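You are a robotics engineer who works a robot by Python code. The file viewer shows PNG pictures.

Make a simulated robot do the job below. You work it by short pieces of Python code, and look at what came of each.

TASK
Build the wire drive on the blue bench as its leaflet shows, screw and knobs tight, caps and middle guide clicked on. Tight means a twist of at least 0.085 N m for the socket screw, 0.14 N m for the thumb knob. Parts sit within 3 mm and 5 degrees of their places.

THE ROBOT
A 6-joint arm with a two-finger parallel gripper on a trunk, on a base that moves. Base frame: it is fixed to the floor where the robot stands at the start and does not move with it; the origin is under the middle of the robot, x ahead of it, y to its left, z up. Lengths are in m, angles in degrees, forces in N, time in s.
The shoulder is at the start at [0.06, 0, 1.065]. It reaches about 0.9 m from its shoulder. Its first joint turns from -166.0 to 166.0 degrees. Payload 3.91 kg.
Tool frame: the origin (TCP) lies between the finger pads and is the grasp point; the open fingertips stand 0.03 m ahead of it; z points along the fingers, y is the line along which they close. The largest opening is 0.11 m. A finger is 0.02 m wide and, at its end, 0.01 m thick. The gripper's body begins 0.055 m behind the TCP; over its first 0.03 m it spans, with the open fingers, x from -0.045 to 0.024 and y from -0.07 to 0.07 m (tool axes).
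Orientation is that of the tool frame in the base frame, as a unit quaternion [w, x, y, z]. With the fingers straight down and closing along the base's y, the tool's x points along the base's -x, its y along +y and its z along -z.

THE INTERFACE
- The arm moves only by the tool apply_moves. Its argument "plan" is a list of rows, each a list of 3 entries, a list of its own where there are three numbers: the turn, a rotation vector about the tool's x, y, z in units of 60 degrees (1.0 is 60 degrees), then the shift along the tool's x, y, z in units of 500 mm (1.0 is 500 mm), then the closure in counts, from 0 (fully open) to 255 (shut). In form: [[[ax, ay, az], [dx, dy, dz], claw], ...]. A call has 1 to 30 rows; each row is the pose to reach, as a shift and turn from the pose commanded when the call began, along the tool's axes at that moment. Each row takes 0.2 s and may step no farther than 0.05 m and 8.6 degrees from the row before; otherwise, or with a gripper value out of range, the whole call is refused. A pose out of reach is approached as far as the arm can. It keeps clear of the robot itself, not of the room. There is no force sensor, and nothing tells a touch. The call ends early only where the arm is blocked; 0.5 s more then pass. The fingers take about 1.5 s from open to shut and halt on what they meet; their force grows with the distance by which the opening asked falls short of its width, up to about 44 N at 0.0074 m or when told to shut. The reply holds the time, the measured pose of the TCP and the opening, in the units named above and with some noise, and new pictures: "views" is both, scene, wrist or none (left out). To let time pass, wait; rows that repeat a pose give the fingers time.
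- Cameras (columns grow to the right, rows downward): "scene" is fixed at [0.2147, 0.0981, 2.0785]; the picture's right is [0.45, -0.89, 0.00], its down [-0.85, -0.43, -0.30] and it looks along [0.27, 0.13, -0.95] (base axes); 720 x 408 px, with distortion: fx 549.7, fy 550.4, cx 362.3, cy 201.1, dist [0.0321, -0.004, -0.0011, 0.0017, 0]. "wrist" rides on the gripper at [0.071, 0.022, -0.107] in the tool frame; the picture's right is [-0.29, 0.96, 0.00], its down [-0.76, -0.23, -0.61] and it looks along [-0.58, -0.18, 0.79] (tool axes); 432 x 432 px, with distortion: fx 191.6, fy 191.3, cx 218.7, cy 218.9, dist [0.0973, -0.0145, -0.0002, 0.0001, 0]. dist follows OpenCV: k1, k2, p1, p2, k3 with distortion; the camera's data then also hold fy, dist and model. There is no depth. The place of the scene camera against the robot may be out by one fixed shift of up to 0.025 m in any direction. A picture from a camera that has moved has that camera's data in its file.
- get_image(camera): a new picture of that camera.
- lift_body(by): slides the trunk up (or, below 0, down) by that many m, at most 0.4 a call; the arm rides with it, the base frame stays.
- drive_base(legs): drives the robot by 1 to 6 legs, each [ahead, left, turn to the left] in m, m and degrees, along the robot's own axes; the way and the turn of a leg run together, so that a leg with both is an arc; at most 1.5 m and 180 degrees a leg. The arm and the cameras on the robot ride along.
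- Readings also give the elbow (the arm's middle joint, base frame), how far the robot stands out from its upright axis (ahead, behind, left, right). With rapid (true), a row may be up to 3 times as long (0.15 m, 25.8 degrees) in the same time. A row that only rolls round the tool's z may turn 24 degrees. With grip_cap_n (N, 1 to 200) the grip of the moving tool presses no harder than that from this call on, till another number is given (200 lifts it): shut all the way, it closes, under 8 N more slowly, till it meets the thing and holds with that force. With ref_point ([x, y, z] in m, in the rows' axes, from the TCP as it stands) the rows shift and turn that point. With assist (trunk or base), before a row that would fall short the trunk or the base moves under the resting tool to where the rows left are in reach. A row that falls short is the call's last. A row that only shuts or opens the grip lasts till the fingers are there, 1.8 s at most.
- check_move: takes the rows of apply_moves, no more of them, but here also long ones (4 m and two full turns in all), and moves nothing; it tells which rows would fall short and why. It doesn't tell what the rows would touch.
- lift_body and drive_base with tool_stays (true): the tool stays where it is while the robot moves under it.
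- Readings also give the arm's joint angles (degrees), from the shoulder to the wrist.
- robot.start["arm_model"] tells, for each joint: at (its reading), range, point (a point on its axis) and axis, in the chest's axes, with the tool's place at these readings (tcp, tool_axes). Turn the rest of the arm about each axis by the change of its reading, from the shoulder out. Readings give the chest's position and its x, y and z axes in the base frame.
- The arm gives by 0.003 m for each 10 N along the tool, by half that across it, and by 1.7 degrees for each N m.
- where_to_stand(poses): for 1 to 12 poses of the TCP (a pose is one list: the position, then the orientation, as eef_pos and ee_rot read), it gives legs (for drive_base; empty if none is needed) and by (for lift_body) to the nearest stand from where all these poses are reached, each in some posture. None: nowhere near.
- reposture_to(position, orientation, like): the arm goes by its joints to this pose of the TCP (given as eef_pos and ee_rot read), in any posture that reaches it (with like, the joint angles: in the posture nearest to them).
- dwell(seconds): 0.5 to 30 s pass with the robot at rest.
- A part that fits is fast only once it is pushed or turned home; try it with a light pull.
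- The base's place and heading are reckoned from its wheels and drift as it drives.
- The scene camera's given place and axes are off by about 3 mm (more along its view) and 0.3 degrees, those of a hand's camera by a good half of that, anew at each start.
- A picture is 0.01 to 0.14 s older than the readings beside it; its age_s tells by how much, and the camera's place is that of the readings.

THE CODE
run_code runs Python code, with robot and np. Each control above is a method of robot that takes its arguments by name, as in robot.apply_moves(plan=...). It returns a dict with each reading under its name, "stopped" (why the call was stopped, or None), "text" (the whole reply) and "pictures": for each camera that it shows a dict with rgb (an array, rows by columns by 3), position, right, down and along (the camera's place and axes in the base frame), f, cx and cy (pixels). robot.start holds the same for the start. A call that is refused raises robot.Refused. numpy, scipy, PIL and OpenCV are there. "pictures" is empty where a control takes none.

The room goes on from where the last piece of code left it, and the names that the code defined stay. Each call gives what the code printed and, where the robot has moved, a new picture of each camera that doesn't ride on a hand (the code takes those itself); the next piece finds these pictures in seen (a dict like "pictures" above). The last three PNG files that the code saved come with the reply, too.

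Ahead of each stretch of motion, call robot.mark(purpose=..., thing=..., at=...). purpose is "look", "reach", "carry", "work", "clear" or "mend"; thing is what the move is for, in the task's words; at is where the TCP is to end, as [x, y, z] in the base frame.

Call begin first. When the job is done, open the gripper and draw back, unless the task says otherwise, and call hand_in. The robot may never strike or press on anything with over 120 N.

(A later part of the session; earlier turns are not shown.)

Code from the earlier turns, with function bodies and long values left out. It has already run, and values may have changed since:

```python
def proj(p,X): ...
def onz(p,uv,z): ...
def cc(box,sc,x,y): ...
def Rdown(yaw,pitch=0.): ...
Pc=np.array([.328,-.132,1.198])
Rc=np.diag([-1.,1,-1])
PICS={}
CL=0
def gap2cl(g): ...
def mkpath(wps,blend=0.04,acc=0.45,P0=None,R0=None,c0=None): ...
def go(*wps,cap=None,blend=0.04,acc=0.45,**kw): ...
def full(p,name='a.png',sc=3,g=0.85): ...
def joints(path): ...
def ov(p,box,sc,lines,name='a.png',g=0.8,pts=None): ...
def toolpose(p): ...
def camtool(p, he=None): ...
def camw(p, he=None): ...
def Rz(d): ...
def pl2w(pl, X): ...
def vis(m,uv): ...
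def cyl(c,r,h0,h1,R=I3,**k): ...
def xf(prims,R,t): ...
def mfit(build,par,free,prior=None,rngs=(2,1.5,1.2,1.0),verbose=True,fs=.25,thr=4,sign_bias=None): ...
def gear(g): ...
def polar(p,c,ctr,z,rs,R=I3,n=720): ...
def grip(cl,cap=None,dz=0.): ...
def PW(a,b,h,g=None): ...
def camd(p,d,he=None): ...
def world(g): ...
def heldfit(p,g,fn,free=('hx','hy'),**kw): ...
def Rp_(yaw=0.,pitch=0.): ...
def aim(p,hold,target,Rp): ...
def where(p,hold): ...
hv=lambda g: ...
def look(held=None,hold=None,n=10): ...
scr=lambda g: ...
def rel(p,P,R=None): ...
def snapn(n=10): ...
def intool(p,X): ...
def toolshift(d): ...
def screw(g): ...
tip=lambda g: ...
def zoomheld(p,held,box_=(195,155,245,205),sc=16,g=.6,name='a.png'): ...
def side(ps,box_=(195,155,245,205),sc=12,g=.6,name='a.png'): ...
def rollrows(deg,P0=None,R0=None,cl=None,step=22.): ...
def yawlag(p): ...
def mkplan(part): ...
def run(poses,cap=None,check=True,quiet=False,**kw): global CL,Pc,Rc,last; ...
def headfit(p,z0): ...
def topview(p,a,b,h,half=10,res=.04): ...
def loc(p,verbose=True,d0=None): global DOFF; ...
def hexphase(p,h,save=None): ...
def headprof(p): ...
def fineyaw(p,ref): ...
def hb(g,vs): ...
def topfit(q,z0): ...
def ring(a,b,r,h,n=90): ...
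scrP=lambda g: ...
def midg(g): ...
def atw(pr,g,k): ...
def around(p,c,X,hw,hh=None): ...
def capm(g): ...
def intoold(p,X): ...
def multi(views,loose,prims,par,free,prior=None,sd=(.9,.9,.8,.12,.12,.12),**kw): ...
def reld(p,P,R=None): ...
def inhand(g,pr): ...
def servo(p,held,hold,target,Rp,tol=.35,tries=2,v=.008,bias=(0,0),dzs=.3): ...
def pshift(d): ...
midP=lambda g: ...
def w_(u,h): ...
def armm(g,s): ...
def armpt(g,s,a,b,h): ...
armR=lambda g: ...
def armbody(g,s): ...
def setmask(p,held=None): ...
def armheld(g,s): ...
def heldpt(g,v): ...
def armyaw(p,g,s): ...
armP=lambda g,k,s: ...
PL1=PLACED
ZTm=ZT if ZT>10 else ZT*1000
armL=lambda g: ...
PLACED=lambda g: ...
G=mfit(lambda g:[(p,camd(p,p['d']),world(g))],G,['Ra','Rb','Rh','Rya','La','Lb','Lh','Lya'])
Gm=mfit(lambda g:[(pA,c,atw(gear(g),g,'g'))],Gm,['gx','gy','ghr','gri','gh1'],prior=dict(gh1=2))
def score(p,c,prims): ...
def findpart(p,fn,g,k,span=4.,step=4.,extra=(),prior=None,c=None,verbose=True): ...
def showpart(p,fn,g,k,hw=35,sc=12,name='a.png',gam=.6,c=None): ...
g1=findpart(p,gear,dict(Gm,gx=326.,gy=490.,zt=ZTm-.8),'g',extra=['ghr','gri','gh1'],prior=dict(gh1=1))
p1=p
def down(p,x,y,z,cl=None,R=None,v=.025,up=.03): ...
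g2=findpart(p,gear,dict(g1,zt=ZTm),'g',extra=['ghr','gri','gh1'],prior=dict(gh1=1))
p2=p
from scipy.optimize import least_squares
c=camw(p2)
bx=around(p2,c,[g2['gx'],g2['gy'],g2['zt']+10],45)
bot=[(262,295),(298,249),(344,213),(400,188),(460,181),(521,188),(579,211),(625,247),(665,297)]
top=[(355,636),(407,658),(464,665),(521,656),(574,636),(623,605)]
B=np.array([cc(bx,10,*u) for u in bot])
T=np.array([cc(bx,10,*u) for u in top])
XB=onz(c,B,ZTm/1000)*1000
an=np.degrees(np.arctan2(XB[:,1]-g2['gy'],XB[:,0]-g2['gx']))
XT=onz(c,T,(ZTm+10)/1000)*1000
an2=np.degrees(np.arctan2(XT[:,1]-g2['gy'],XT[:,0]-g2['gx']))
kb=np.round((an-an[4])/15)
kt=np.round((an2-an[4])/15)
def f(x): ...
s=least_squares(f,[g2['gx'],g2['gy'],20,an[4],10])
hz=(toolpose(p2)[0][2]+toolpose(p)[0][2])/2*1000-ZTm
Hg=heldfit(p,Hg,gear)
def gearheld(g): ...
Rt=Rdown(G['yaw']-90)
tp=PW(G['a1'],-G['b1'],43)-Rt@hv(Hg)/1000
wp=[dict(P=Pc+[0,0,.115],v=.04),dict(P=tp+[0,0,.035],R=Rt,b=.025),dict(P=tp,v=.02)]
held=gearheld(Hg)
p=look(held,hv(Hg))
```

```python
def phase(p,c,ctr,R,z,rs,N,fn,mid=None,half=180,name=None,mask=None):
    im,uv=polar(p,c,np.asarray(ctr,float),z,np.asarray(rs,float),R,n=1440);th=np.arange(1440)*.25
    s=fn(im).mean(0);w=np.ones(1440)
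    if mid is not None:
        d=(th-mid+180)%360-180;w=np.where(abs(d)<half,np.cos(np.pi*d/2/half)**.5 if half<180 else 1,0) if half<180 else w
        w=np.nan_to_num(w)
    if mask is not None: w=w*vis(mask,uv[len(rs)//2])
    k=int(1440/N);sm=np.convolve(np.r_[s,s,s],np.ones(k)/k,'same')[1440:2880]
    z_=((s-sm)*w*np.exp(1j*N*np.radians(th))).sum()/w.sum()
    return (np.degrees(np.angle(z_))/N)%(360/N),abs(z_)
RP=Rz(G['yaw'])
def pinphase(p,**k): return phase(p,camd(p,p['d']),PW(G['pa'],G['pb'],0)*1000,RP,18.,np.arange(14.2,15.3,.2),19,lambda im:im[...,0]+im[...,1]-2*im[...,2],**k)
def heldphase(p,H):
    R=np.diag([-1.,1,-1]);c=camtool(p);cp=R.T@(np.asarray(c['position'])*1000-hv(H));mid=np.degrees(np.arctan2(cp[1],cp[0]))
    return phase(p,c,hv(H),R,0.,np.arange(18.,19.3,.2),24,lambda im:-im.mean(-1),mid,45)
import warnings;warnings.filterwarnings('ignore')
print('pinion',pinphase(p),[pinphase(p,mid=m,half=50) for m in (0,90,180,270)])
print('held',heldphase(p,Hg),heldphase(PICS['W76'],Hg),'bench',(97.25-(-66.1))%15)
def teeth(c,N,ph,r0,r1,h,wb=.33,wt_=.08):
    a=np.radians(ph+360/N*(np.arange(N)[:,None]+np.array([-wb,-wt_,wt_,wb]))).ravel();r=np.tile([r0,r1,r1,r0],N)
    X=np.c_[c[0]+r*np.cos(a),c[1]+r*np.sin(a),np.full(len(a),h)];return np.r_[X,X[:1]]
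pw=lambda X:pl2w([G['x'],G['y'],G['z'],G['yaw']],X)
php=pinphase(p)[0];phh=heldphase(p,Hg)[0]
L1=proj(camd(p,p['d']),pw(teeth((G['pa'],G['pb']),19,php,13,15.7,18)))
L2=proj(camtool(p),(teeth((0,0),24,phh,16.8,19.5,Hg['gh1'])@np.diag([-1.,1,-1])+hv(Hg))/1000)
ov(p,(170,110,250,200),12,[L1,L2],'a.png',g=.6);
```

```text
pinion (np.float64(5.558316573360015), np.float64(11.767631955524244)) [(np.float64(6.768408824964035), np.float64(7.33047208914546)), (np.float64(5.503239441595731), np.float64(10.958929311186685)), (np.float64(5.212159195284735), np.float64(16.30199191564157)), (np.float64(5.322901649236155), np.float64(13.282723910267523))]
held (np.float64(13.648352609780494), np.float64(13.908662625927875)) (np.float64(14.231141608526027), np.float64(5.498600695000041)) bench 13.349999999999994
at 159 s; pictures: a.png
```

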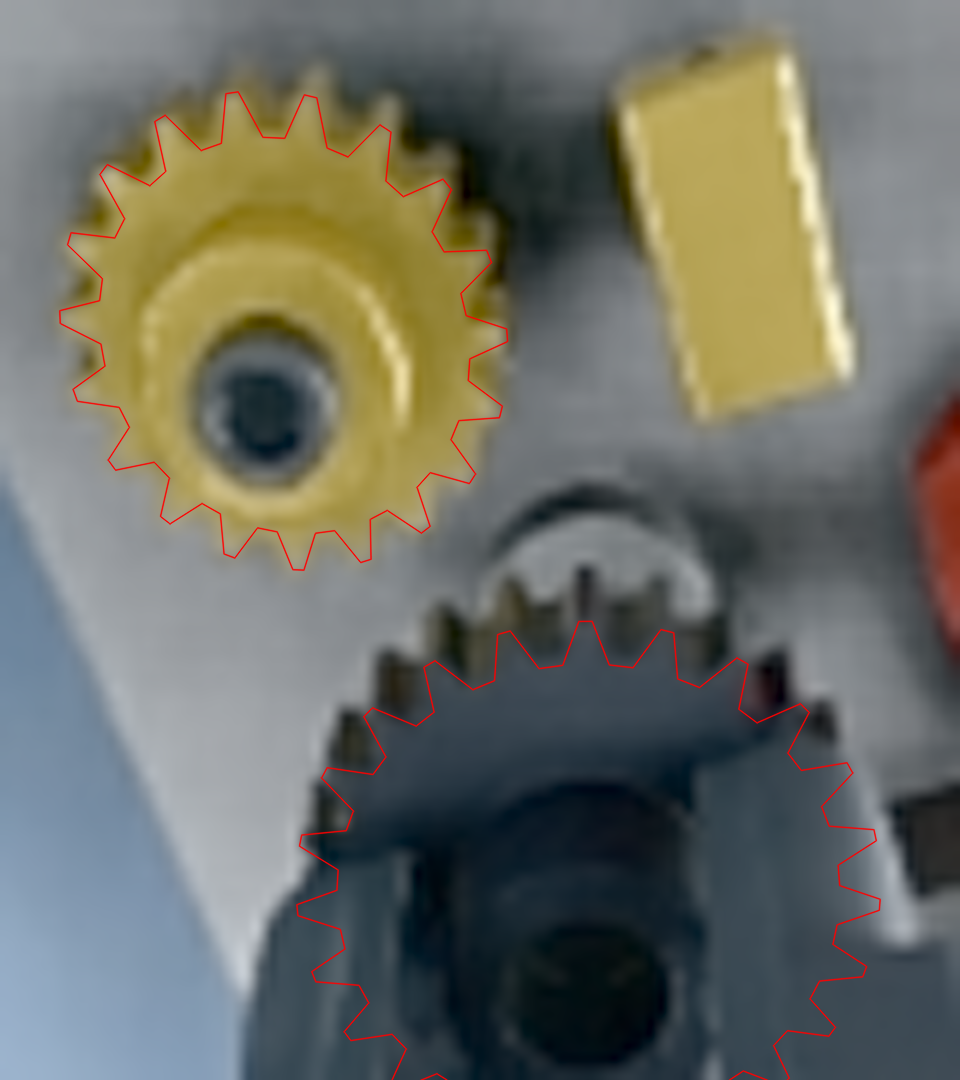

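```python
def meshphase(C1,N1,ph1,C2,N2=24):
    th=np.degrees(np.arctan2(C2[1]-C1[1],C2[0]-C1[0]));u1=(th-ph1)/(360/N1);u2=.5-u1
    return (th+180-u2*360/N2)%(360/N2)
wrap=lambda x,m:(x+m/2)%m-m/2
CRf=(G['a1'],-G['b1']);CLf=(G['a1'],G['b1']);CP=(G['a0'],0.)
want=meshphase(CP,19,5.5,CRf);yaw=-90+wrap(want-(-90+13.6),15);print(want,yaw)
P,R=aim(p,hv(Hg),[*CRf,33.],Rp_(yaw))
go(dict(P=P,R=R,v=.012))
p=look(held,hv(Hg))
```

```text
7.1347589775446565 -96.46524102245533
t 159.7 gap 0.0176 q [13.7, 8.7, 0.0, 122.0, 0.3, 49.2, 79.4] meas-cmd [ 0.7 -1.9  0.3] [-0.02 -0.    0.09]
  loc n 1240 mad 0.29 d [-0.1 -1.  -0.6 -0.  -0.   0.2] | tool [-22.81 -32.01  75.75] yaw -96.65 zaxis(deg) [0.08 0.16]
  held at [-22.34 -30.73  34.11]
  true-cmd [ 0.22 -1.33 -0.31] W78
at 160 s; pictures: scene
```

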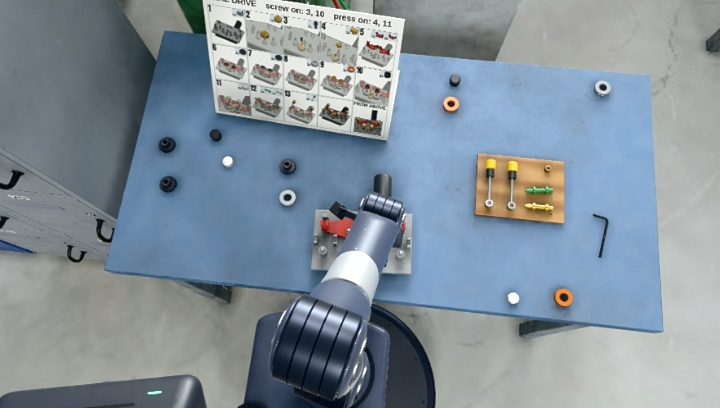

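```python
P,R=aim(p,hv(Hg),[*CRf,31.8],p['Rp'])
go(dict(P=P,R=R,v=.008))
p=look(held,hv(Hg));Hb=heldfit(p,Hg,gear)
zoomheld(p,inhand(Hg,gear(Hg)),(180,130,260,210),10)
```

```text
t 160.4 gap 0.0176 q [13.6, 8.9, 0.0, 122.4, 0.3, 48.6, 79.4] meas-cmd [ 1.4 -0.8  0.4] [ 0.07 -0.07  0.09]
  loc n 1206 mad 0.31 d [ 0.1 -1.9 -1.1  0.1 -0.   0.2] | tool [-23.63 -31.64  73.88] yaw -96.60 zaxis(deg) [0.15 0.15]
  held at [-23.1  -30.36  32.24]
  true-cmd [ 0.59 -1.62  0.13] W79
n 74 mad 0.089 hx=1.20(0.07) hy=0.19(0.08)
at 160 s; pictures: scene, a.png
```

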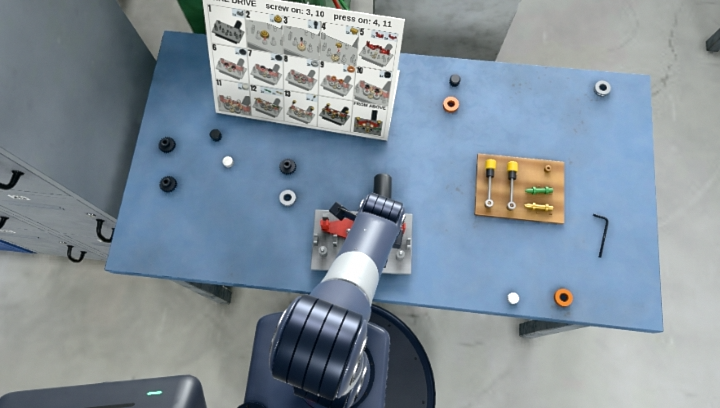

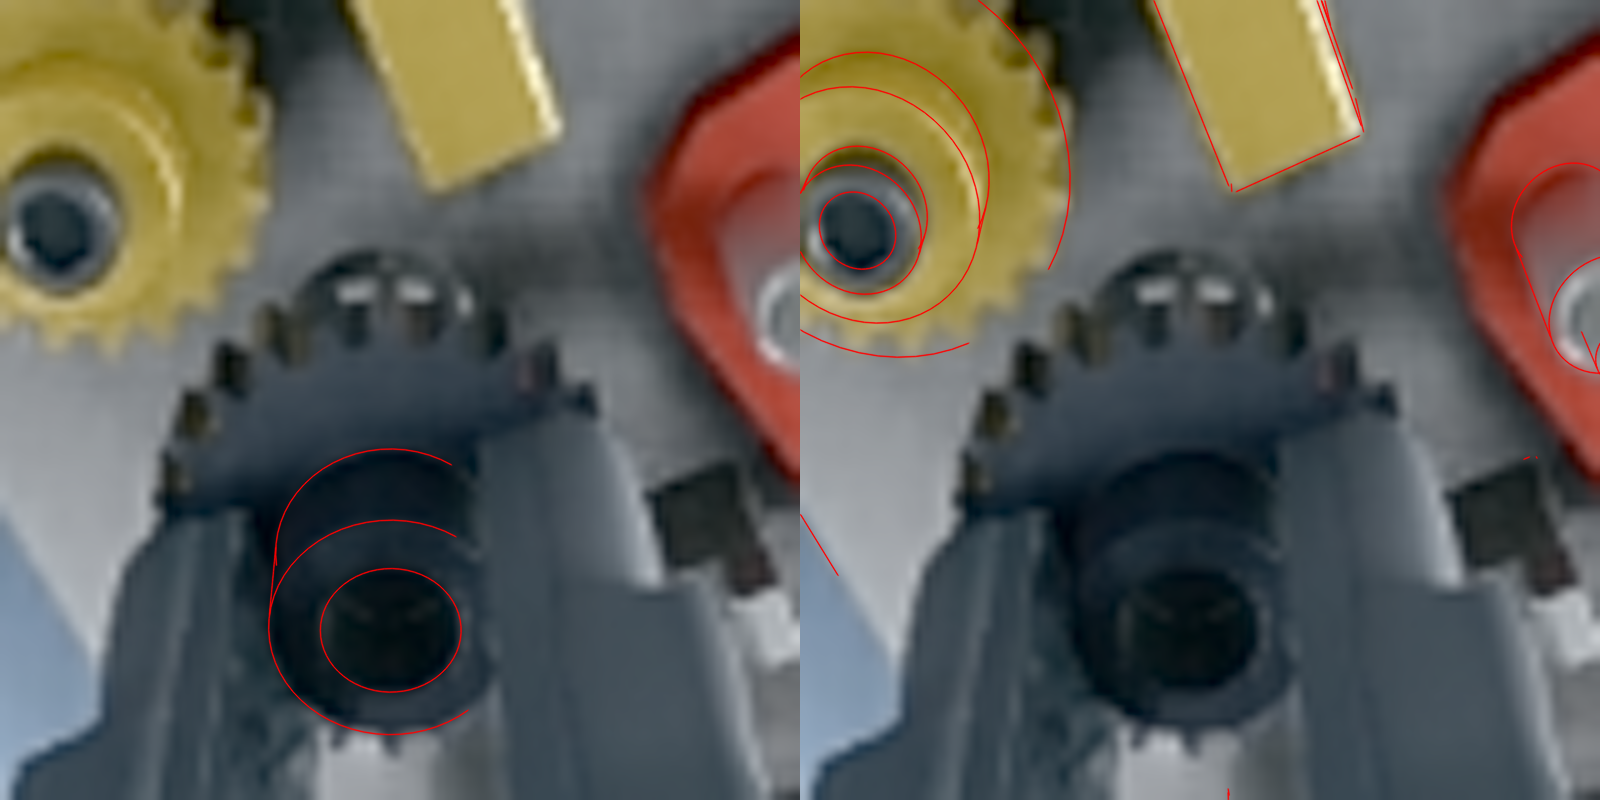

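```python
P,R=aim(p,hv(Hg),[CRf[0]-.2,CRf[1]+.15,19.5],p['Rp'])
go(dict(P=P-[0,0,P[2]-Pc[2]+.002],R=R,v=.006,b=.001),dict(P=P,v=.008))
p=look(held,hv(Hg));Hb=heldfit(p,Hg,gear)
print(pinphase(p),heldphase(p,Hg),(p['yawp']+13.6)%15)
zoomheld(p,inhand(Hg,gear(Hg)),(180,130,260,210),10)
```

```text
t 161.3 gap 0.0176 q [13.5, 10.5, 0.0, 123.6, 0.3, 45.6, 79.4] meas-cmd [-0.7 -0.7  1. ] [ 0.07 -0.07  0.09]
  loc n 1142 mad 0.30 d [ 0.  -0.6 -1.1 -0.1  0.1  0.2] | tool [-24.74 -30.93  61.55] yaw -96.61 zaxis(deg) [ 0.14 -0.02]
  held at [-24.23 -29.77  19.91]
  true-cmd [ 0.09 -1.35  0.54] W80
n 79 mad 0.092 hx=1.19(0.07) hy=0.19(0.08)
(np.float64(5.366034945266385), np.float64(11.780278865599849)) (np.float64(14.515057784281831), np.float64(7.904806735828784)) 6.98816130768553
at 161 s; pictures: scene, a.png
```

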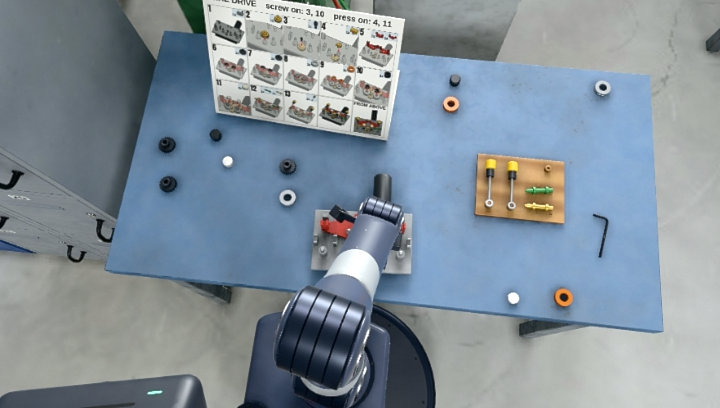

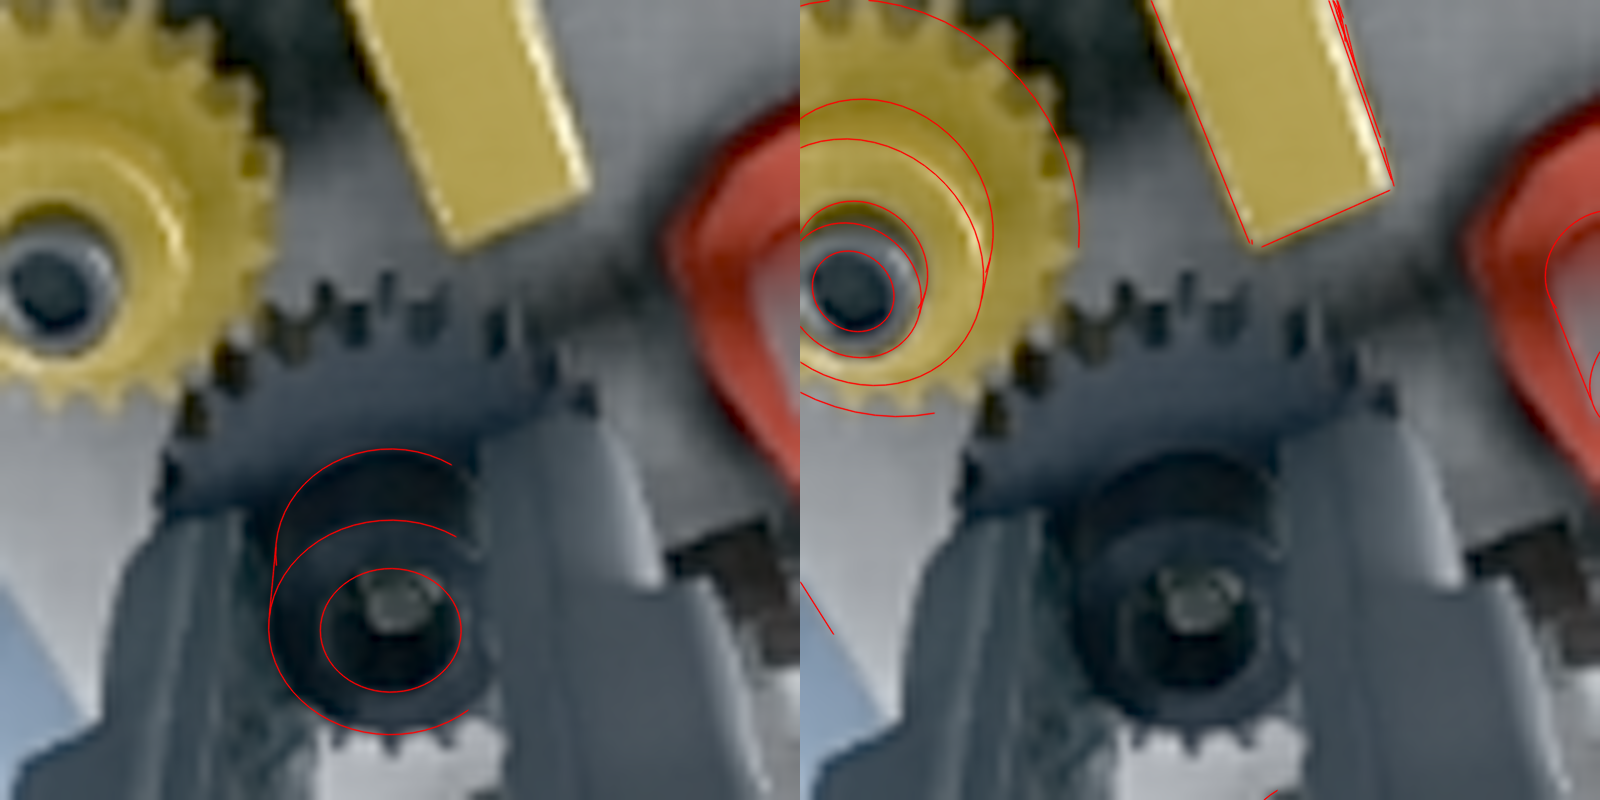

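```python
P,R=aim(p,hv(Hg),[CRf[0]-.15,CRf[1]+.05,7.5],p['Rp'])
go(dict(P=P-[0,0,P[2]-Pc[2]+.002],R=R,v=.005,b=.001),dict(P=P,v=.008))
p=look(held,hv(Hg));Hb=heldfit(p,Hg,gear)
print(pinphase(p),heldphase(p,Hg),(p['yawp']+13.6)%15)
zoomheld(p,inhand(Hg,gear(Hg)),(180,130,260,210),10)
```

```text
t 162.2 gap 0.0177 q [13.5, 12.6, 0.0, 124.3, 0.2, 42.9, 79.5] meas-cmd [ 0.3 -0.7  2.1] [-0.02 -0.    0.25]
  loc n 1067 mad 0.37 d [ 0.5 -0.2 -0.9 -0.1  0.   0.1] | tool [-24.61 -30.91  49.51] yaw -96.59 zaxis(deg) [ 0.1  -0.02]
  held at [-24.12 -29.75   7.87]
  true-cmd [-0.33 -1.09  0.9 ] W81
n 77 mad 0.171 hx=0.97(0.09) hy=0.26(0.08)
(np.float64(5.236944382463641), np.float64(14.067468322123041)) (np.float64(0.0485227393647382), np.float64(0.981266583679734)) 7.011836190569781
at 162 s; pictures: scene, a.png
```

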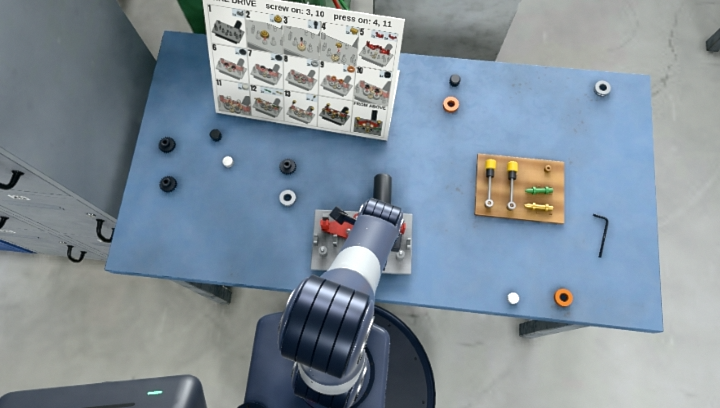

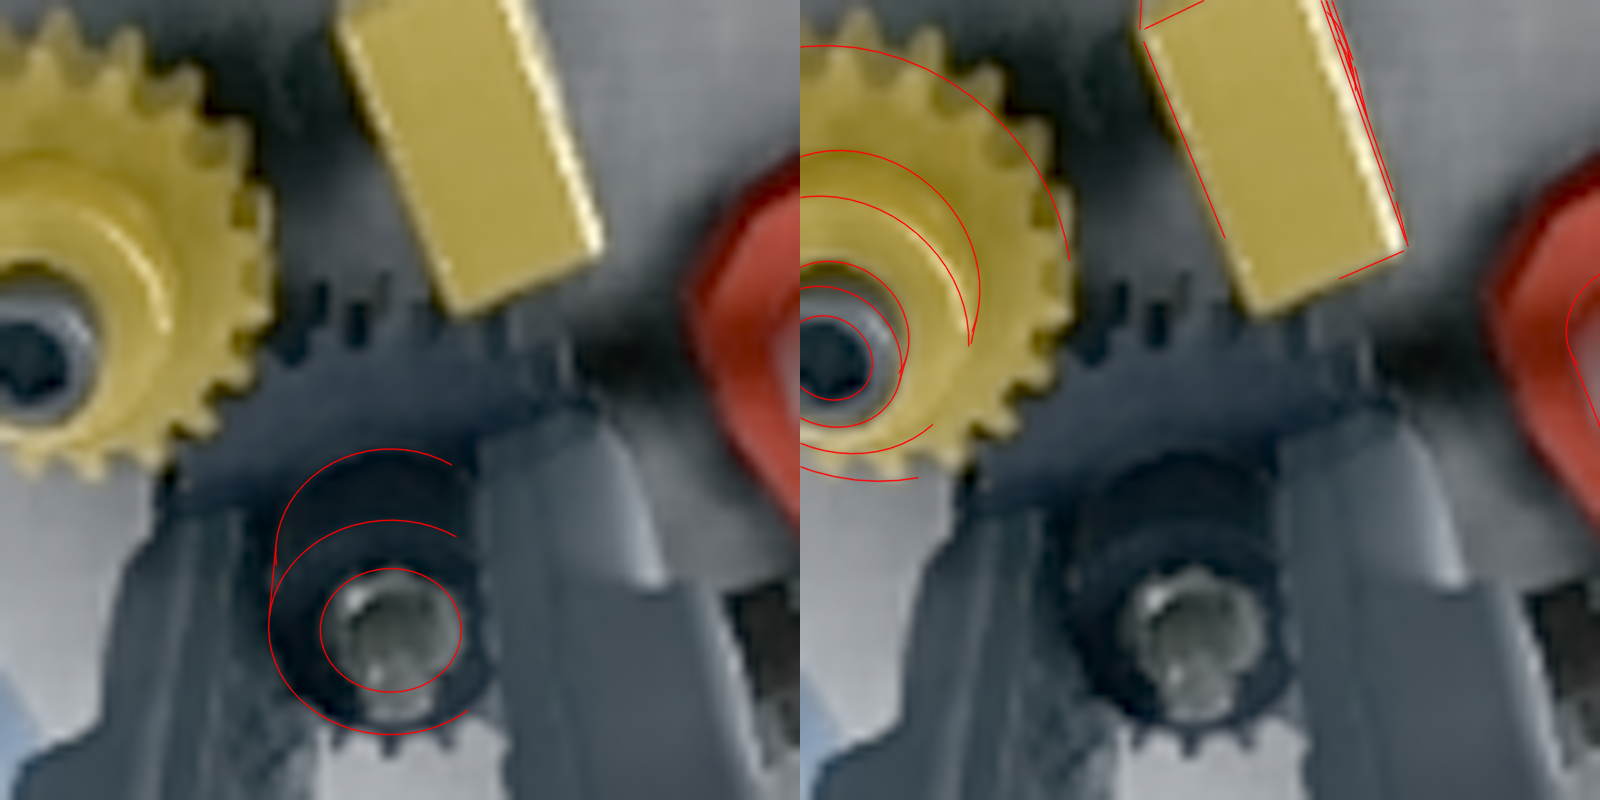

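```python
G.update({k:Gm[k] for k in('gr','gh1','gh2','ghr','gri')})
G.update(g1a=CRf[0],g1b=CRf[1],g1h=7.7)
def at_(g,k,pr): return xf(pr,Rz(g.get(k+'ya',0.)),np.array([g[k+'a'],g[k+'b'],g[k+'h']]))
def gearP(g): return [cyl((0,0),19.5,0,g['gh1'],use='',wt=0),cyl((0,0),g['ghr'],g['gh1'],g['gh2'],n=40,wt=.5)]
PARTS=[('g1',gearP)]
PLACED=lambda g:PL1(g)+armP(g,'R',-1)+armP(g,'L',1)+[q for k,f in PARTS for q in at_(g,k,f(g))]
robot.mark(purpose='clear',thing='black gear',at=list(Pc+[0,0,.05]))
run([(Pc,Rc,gap2cl(.026))],quiet=True)
robot.mark(purpose='reach',thing='second black gear',at=[.549,.477,.902])
wp=[dict(P=Pc+[0,0,.065],v=.035,b=.02),dict(P=[.53,.41,1.01],R=Rdown(5),cl=gap2cl(.034)),dict(P=[.548,.476,.965],R=Rdown(30))]
path=mkpath(wp);J=joints(path);print(len(path),J.min(0).round(0),J.max(0).round(0))
run(path)
p=snapn();g1=findpart(p,gear,dict(Gm,gx=549.,gy=477.,zt=ZTm-.8),'g',extra=['ghr','gri'],prior=dict(gh1=1));showpart(p,gear,g1,'g');p1=p
```

```text
17 [-21.   4.   0.  84.   0.  45.  11.   0.] [ 13.  38.   0. 124.   0.  60.  80.   0.]
t 167.2 gap 0.034 q [-20.6, 37.4, 0.0, 84.1, 0.0, 58.3, 11.2] meas-cmd [ 0.5 -0.2 -0.9] [ 0.03 -0.11  0.13]
  W82 [548.2 474.6 966.9]
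n 125 mad 0.110 gx=552.01(0.09) gy=477.73(0.08) ghr=9.53(0.07) gri=5.43(0.10)
at 167 s; pictures: scene, a.png
```

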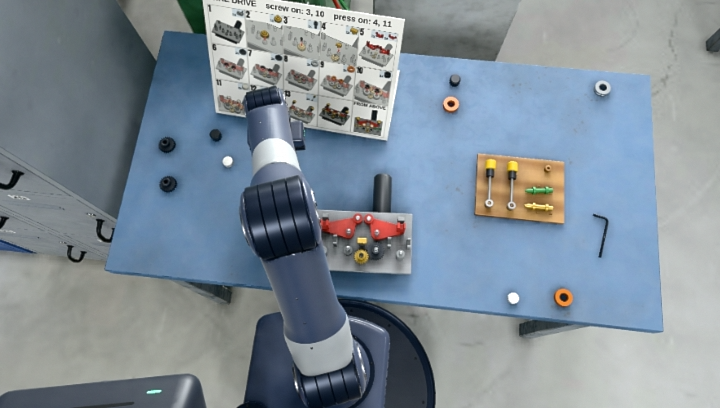

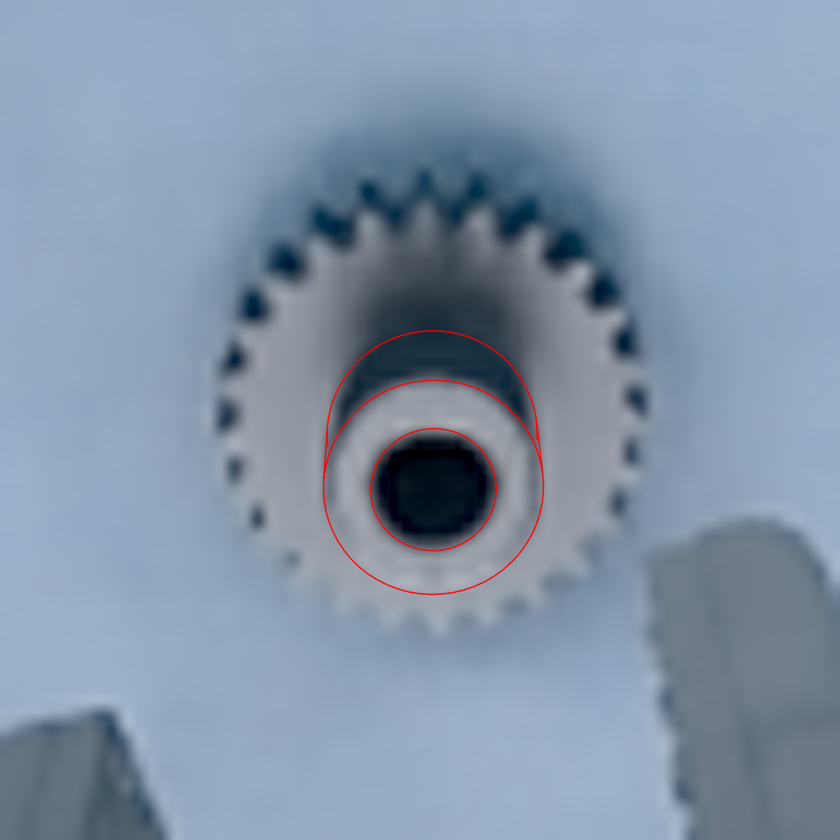

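```python
down(p1,g1['gx'],g1['gy'],902.5,gap2cl(.030))
p=snapn();g2=findpart(p,gear,dict(Gm,gx=g1['gx'],gy=g1['gy'],zt=ZTm),'g',extra=['ghr','gri']);showpart(p,gear,g2,'g',hw=45,sc=8);print(intool(p,[g2['gx'],g2['gy'],g2['zt']]));p2=p
```

```text
t 168.4 gap 0.0299 q [-20.7, 44.4, 0.0, 85.1, -0.1, 50.4, 11.2] meas-cmd [0.4 0.6 0.1] [-0.08 -0.14  0.13]
  W83 [552.6 479.2 903.2]
n 122 mad 0.138 gx=551.48(0.07) gy=478.35(0.05) ghr=9.21(0.05) gri=5.50(0.07)
[ 1.4687 -0.1481 43.072 ]
at 168 s; pictures: scene, a.png
```

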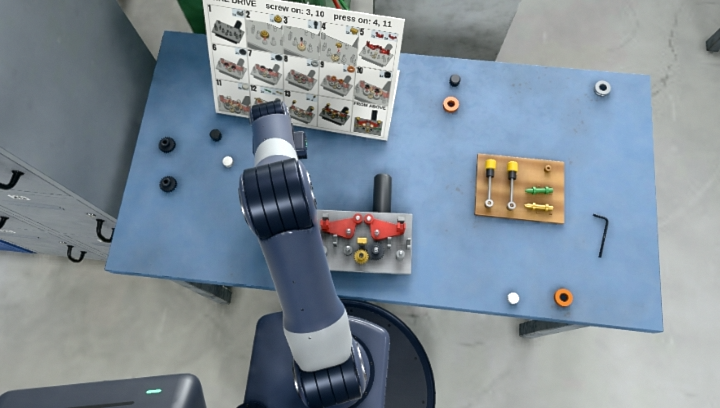

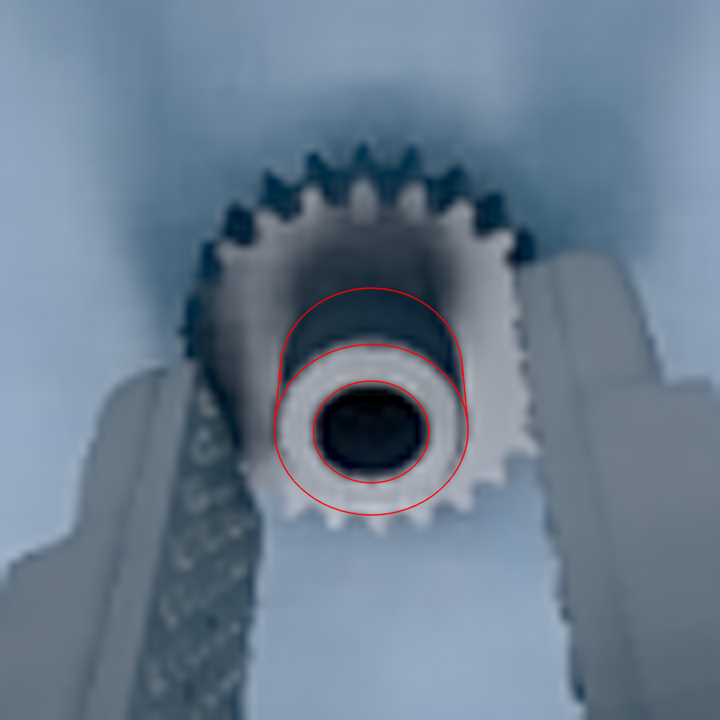

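```python
def topphase(p,H):
    R=np.diag([-1.,1,-1]);c=camtool(p);cp=R.T@(np.asarray(c['position'])*1000-hv(H));mid=np.degrees(np.arctan2(cp[1],cp[0]))
    return phase(p,c,hv(H),R,H['gh1'],np.arange(17.6,18.9,.2),24,lambda im:im.mean(-1),mid,45)
def pickgear():
    global Hg,held
    grip(255,cap=25);p=snapn()
    hz=(toolpose(p2)[0][2]+toolpose(p)[0][2])/2*1000-ZTm
    Hg=heldfit(p,dict(Gm,hx=1.,hy=0.,hz=hz,rx=0.,ry=0.,rz=0.),gear);held=gearheld(Hg)
    print('hz',hz,'phase',heldphase(p,Hg),topphase(p,Hg));return p
p=pickgear();ph=heldphase(p,Hg)[0]
want=meshphase(CP,19,5.3,CLf);yaw=90+wrap(want-(90+ph),15);print(want,yaw)
robot.mark(purpose='carry',thing='second black gear',at=list(PW(*CLf,8+Hg['hz'])))
Rt=Rdown(G['yaw']+yaw);tp=PW(*CLf,43)-Rt@hv(Hg)/1000
wp=[dict(P=Pc+[0,0,.115],v=.04,R=Rdown(40)),dict(P=tp+[0,0,.035],R=Rt,b=.025),dict(P=tp,v=.02)]
run(mkpath(wp))
p=look(held,hv(Hg));Hb=heldfit(p,Hg,gear);print(pinphase(p),heldphase(p,Hg),topphase(p,Hg))
Gt=mfit(lambda g:[(p,camd(p,p['d']),world(g))],G,['g1a','g1b','g1h'])
zoomheld(p,inhand(Hg,gear(Hg)),(170,80,290,210),7);full(p,'b.png')
```

```text
t 169.6 gap 0.0175 q [-20.7, 44.4, 0.0, 85.0, -0.2, 50.6, 11.4] meas-cmd [0.1 0.4 0.5] [-0.22 -0.06  0.13]
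  W84 [551.7 477.6 904.2]
n 84 mad 0.283 hx=0.89(0.07) hy=0.24(0.09)
hz 43.60566004739496 phase (np.float64(0.790786915393536), np.float64(8.636351828955105)) (np.float64(0.8469683164300214), np.float64(7.927685899260559))
14.315241022455382 88.52445410706184
t 173.8 gap 0.0175 q [0.2, 5.6, 0.0, 123.0, 0.4, 51.4, -92.6] meas-cmd [ 0.5 -1.4 -1.5] [0.22 0.13 0.16]
  loc n 1140 mad 0.34 d [-1.6 -0.  -1.2 -0.  -0.3  0.1] | tool [-22.64  28.88  85.7 ] yaw 88.67 zaxis(deg) [0.33 0.11]
  held at [-22.65  28.09  42.1 ]
  true-cmd [ 0.62 -2.06 -0.9 ] W85
n 78 mad 0.250 hx=1.19(0.08) hy=0.32(0.09)
(np.float64(5.712624923953246), np.float64(13.723071843104904)) (np.float64(0.45621404077925604), np.float64(14.095854970720833)) (np.float64(0.6693902717877543), np.float64(4.276542918497225))
n 1120 mad 0.218 g1a=-23.61(0.22) g1b=-29.84(0.16) g1h=4.88(1.60)
at 174 s; pictures: scene, a.png, b.png
```

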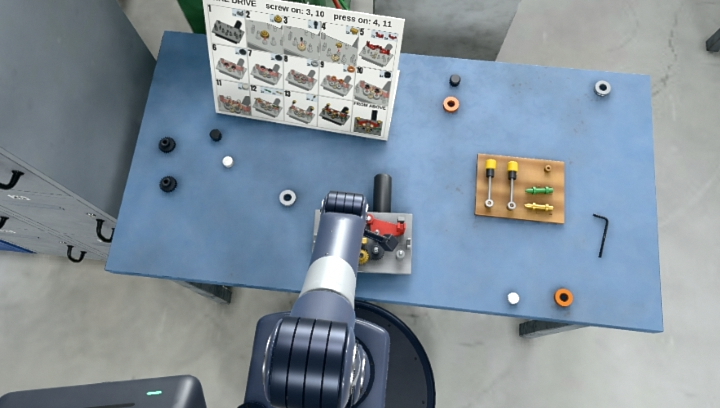

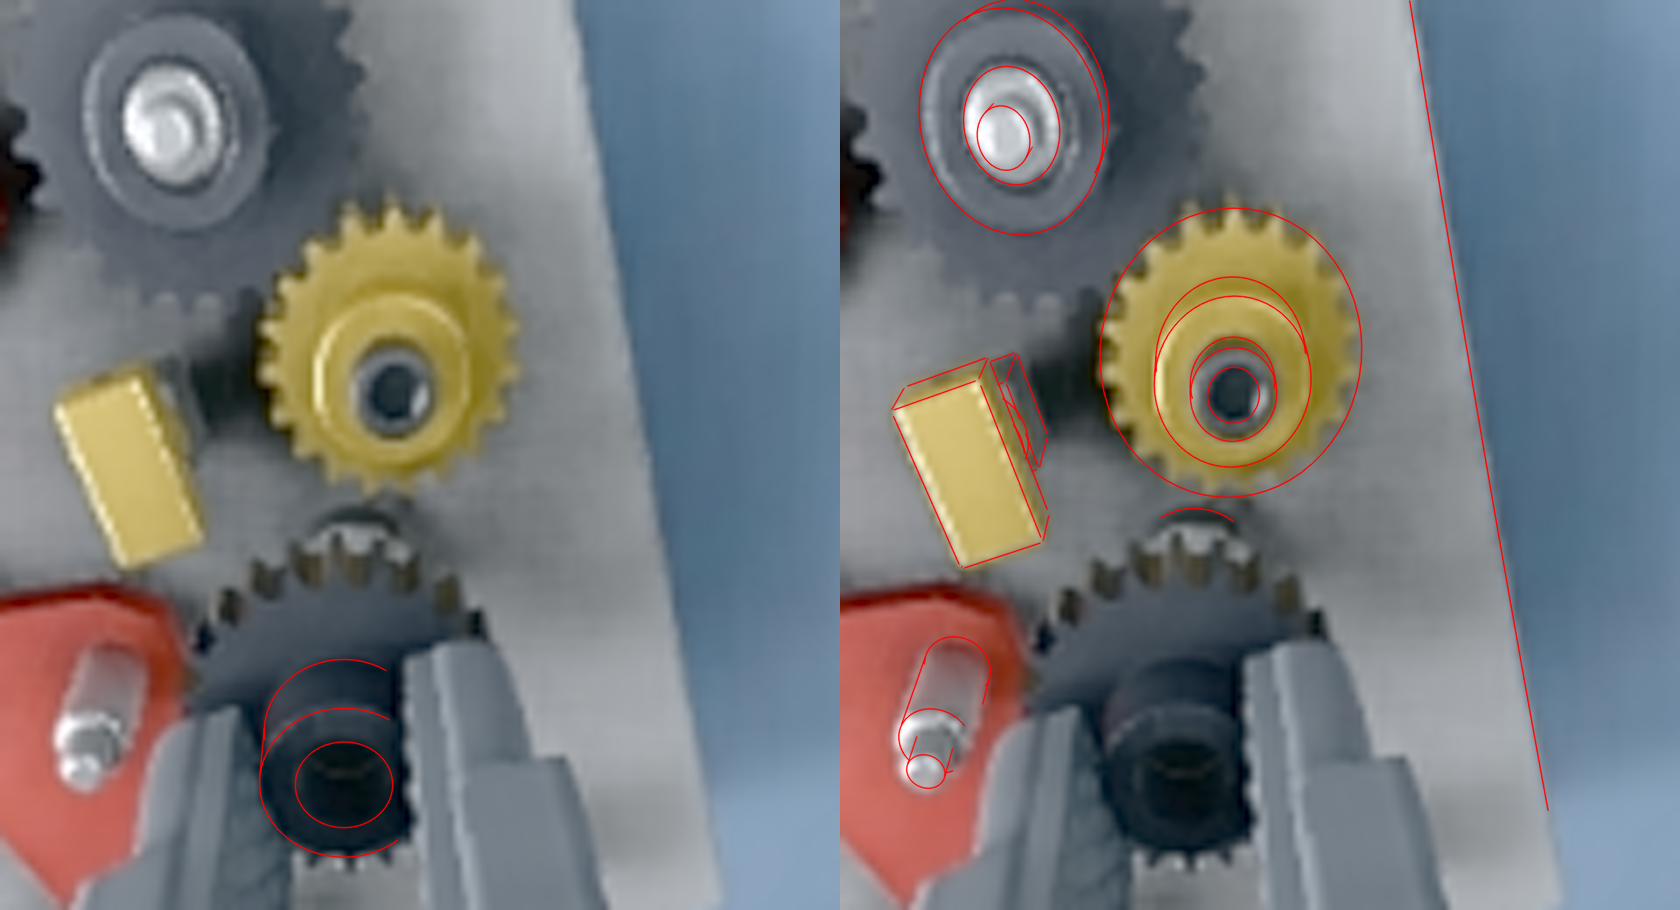

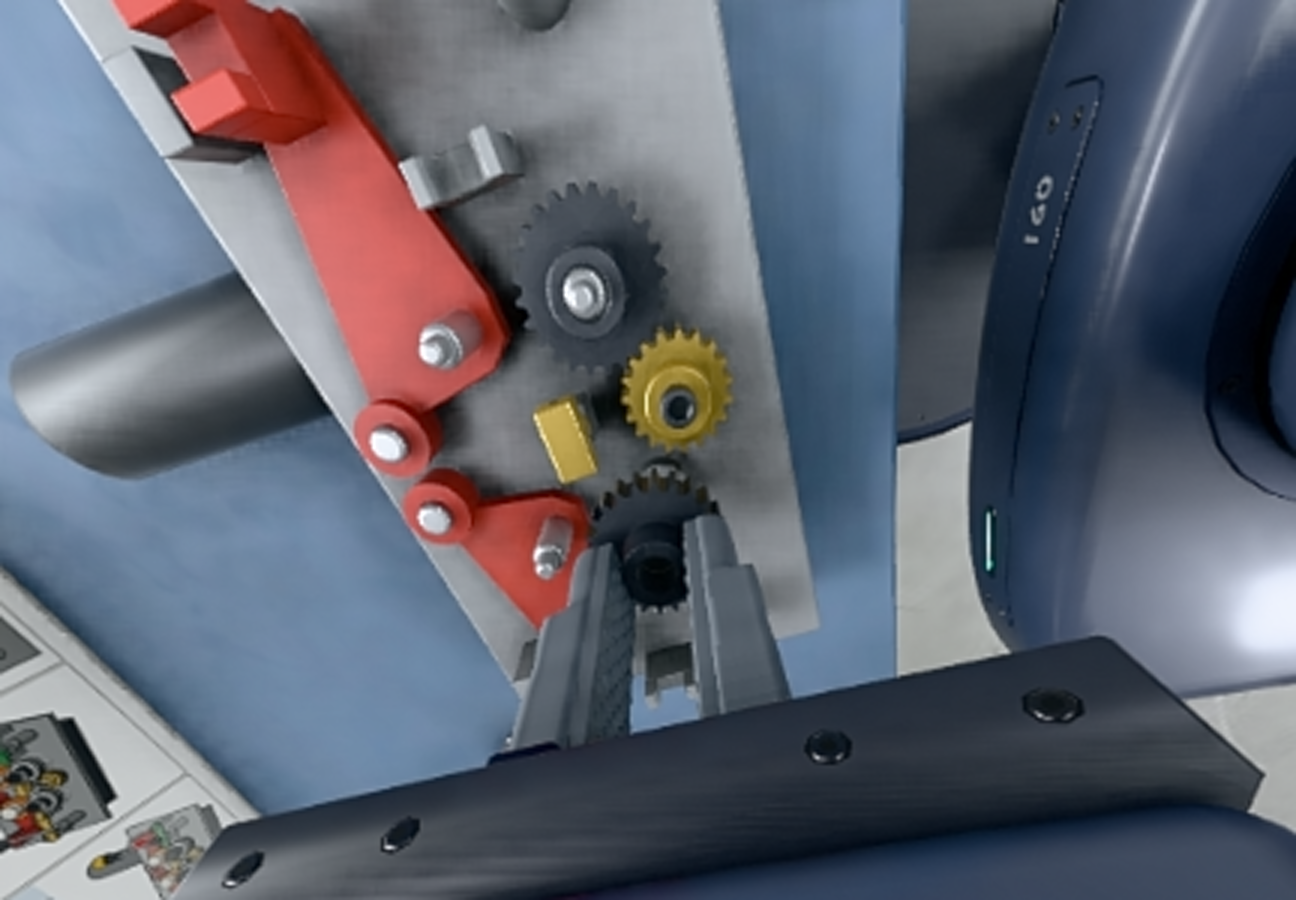

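```python
Hg=heldfit(p,dict(Hb,hz=43.2),gear);held=gearheld(Hg)
want=meshphase(CP,19,5.5,CLf);yaw=90+wrap(want-(90+.6),15)
P,R=aim(p,hv(Hg),[*CLf,32.2],Rp_(yaw))
go(dict(P=P+[0,0,.004],R=R,v=.01,b=.003),dict(P=P,v=.008))
p=look(held,hv(Hg))
```

```text
n 79 mad 0.240 hx=1.37(0.08) hy=0.40(0.09)
t 174.6 gap 0.0175 q [-0.8, 7.1, 0.0, 123.8, -0.2, 49.4, -91.2] meas-cmd [ 1.1 -0.9  0.3] [-0.05 -0.06  0.12]
  loc n 1099 mad 0.34 d [-1.2 -0.5 -0.3  0.  -0.3  0. ] | tool [-23.8   31.7   75.55] yaw 88.58 zaxis(deg) [ 0.02 -0.27]
  held at [-24.22  30.15  32.36]
  true-cmd [-0.09 -1.78 -0.75] W86
at 175 s; pictures: scene
```

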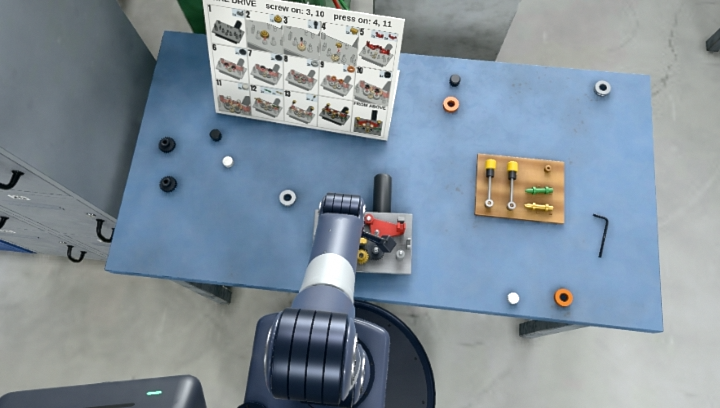

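```python
def slide(p,H,xy,h,Rp=None,v=.008,d0=.0012,gain=1.):
    cur=where(p,hv(H));t=cur[:2]+gain*(np.array(xy)-cur[:2])
    P,R=aim(p,hv(H),[t[0],t[1],h],p['Rp'] if Rp is None else Rp)
    go(dict(P=[P[0],P[1],Pc[2]-d0],R=R,v=.004,b=.001),dict(P=P,v=v))
slide(p,Hg,CLf,19.5)
p=look(held,hv(Hg));Hb=heldfit(p,Hg,gear)
print(pinphase(p),(p['yawp']+.6)%15,want)
zoomheld(p,inhand(Hg,gear(Hg)),(180,130,260,210),10)
```

```text
t 175.7 gap 0.0175 q [-0.8, 9.3, 0.0, 124.6, -0.2, 46.4, -91.2] meas-cmd [ 0.4 -1.2  0.6] [-0.05 -0.06  0.28]
  loc n 1026 mad 0.35 d [-0.7 -0.5 -1.8 -0.1 -0.3  0. ] | tool [-22.88  31.49  62.76] yaw 88.58 zaxis(deg) [-0.   -0.24]
  held at [-23.32  29.96  19.56]
  true-cmd [ 0.13 -1.9  -0.69] W87
n 84 mad 0.176 hx=1.33(0.08) hy=0.42(0.07)
(np.float64(5.649869339331442), np.float64(16.587232048527525)) 14.180636499608951 14.156907689122022
at 176 s; pictures: scene, a.png
```

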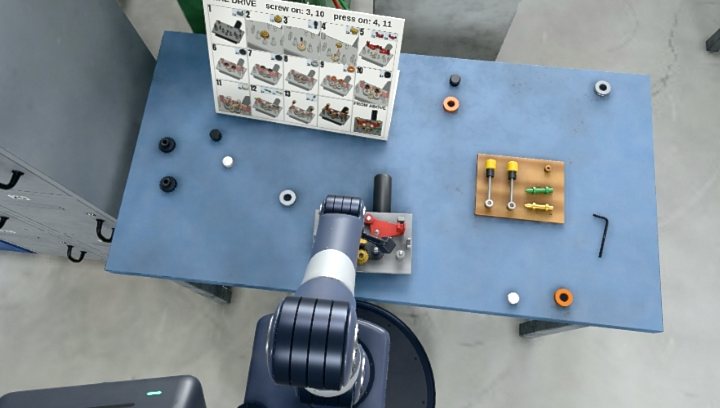

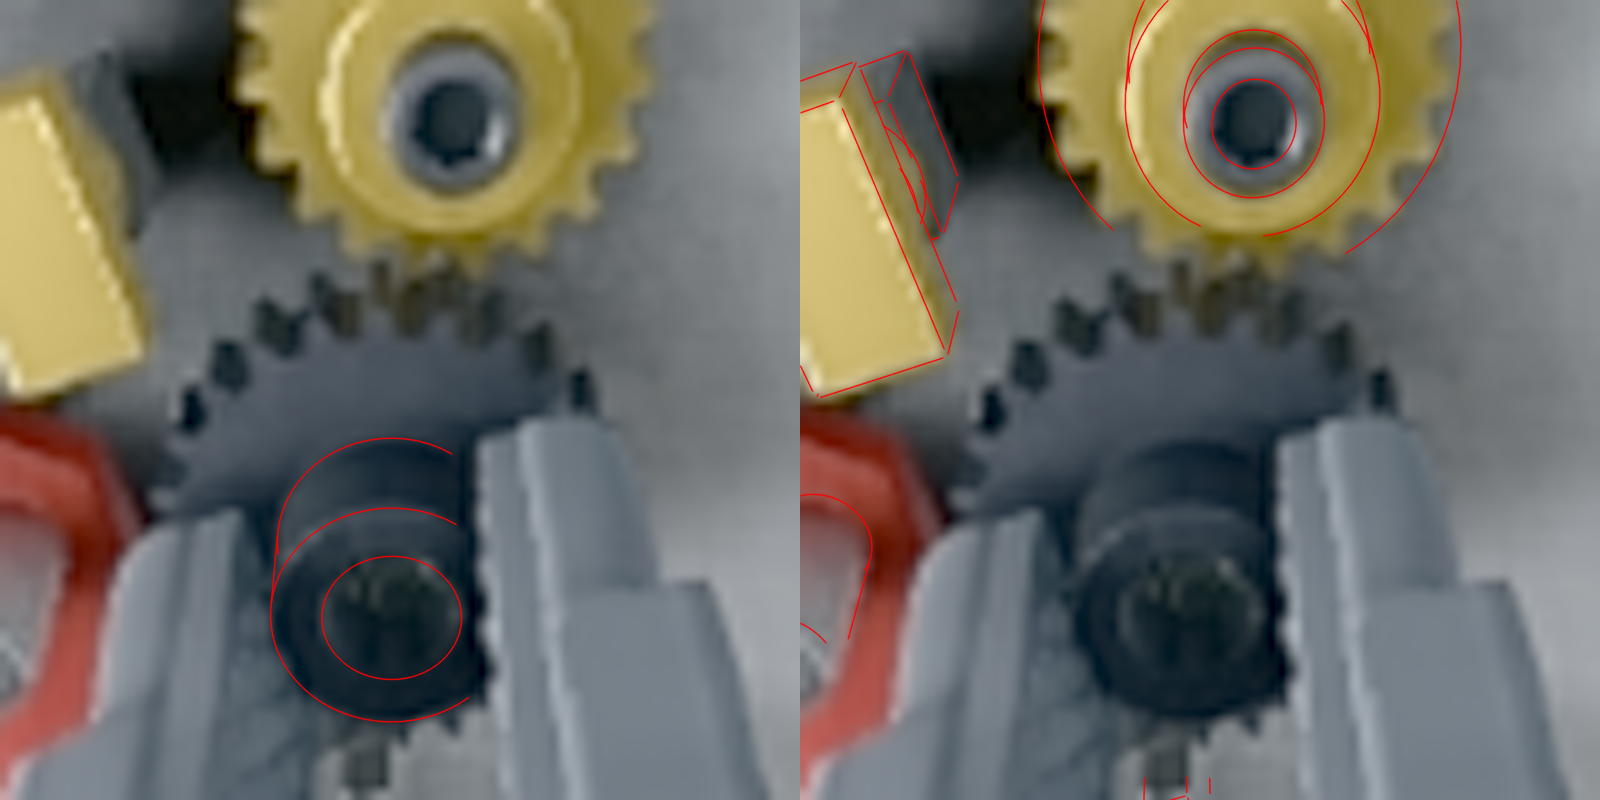

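```python
slide(p,Hg,CLf,7.4)
p=look(held,hv(Hg));Hb=heldfit(p,Hg,gear)
zoomheld(p,inhand(Hg,gear(Hg)),(180,130,260,210),10)
```

```text
t 176.7 gap 0.0175 q [-0.7, 11.2, 0.0, 125.5, -0.2, 43.6, -91.3] meas-cmd [ 0.5 -0.8  0.5] [0.01 0.03 0.12]
  loc n 989 mad 0.34 d [-0.3 -0.1 -1.4 -0.1 -0.4  0.1] | tool [-23.02  31.48  51.33] yaw 88.65 zaxis(deg) [ 0.02 -0.33]
  held at [-23.44  29.88   8.13]
  true-cmd [ 0.2  -2.02  0.04] W88
n 95 mad 0.202 hx=1.27(0.07) hy=0.38(0.07)
at 177 s; pictures: scene, a.png
```

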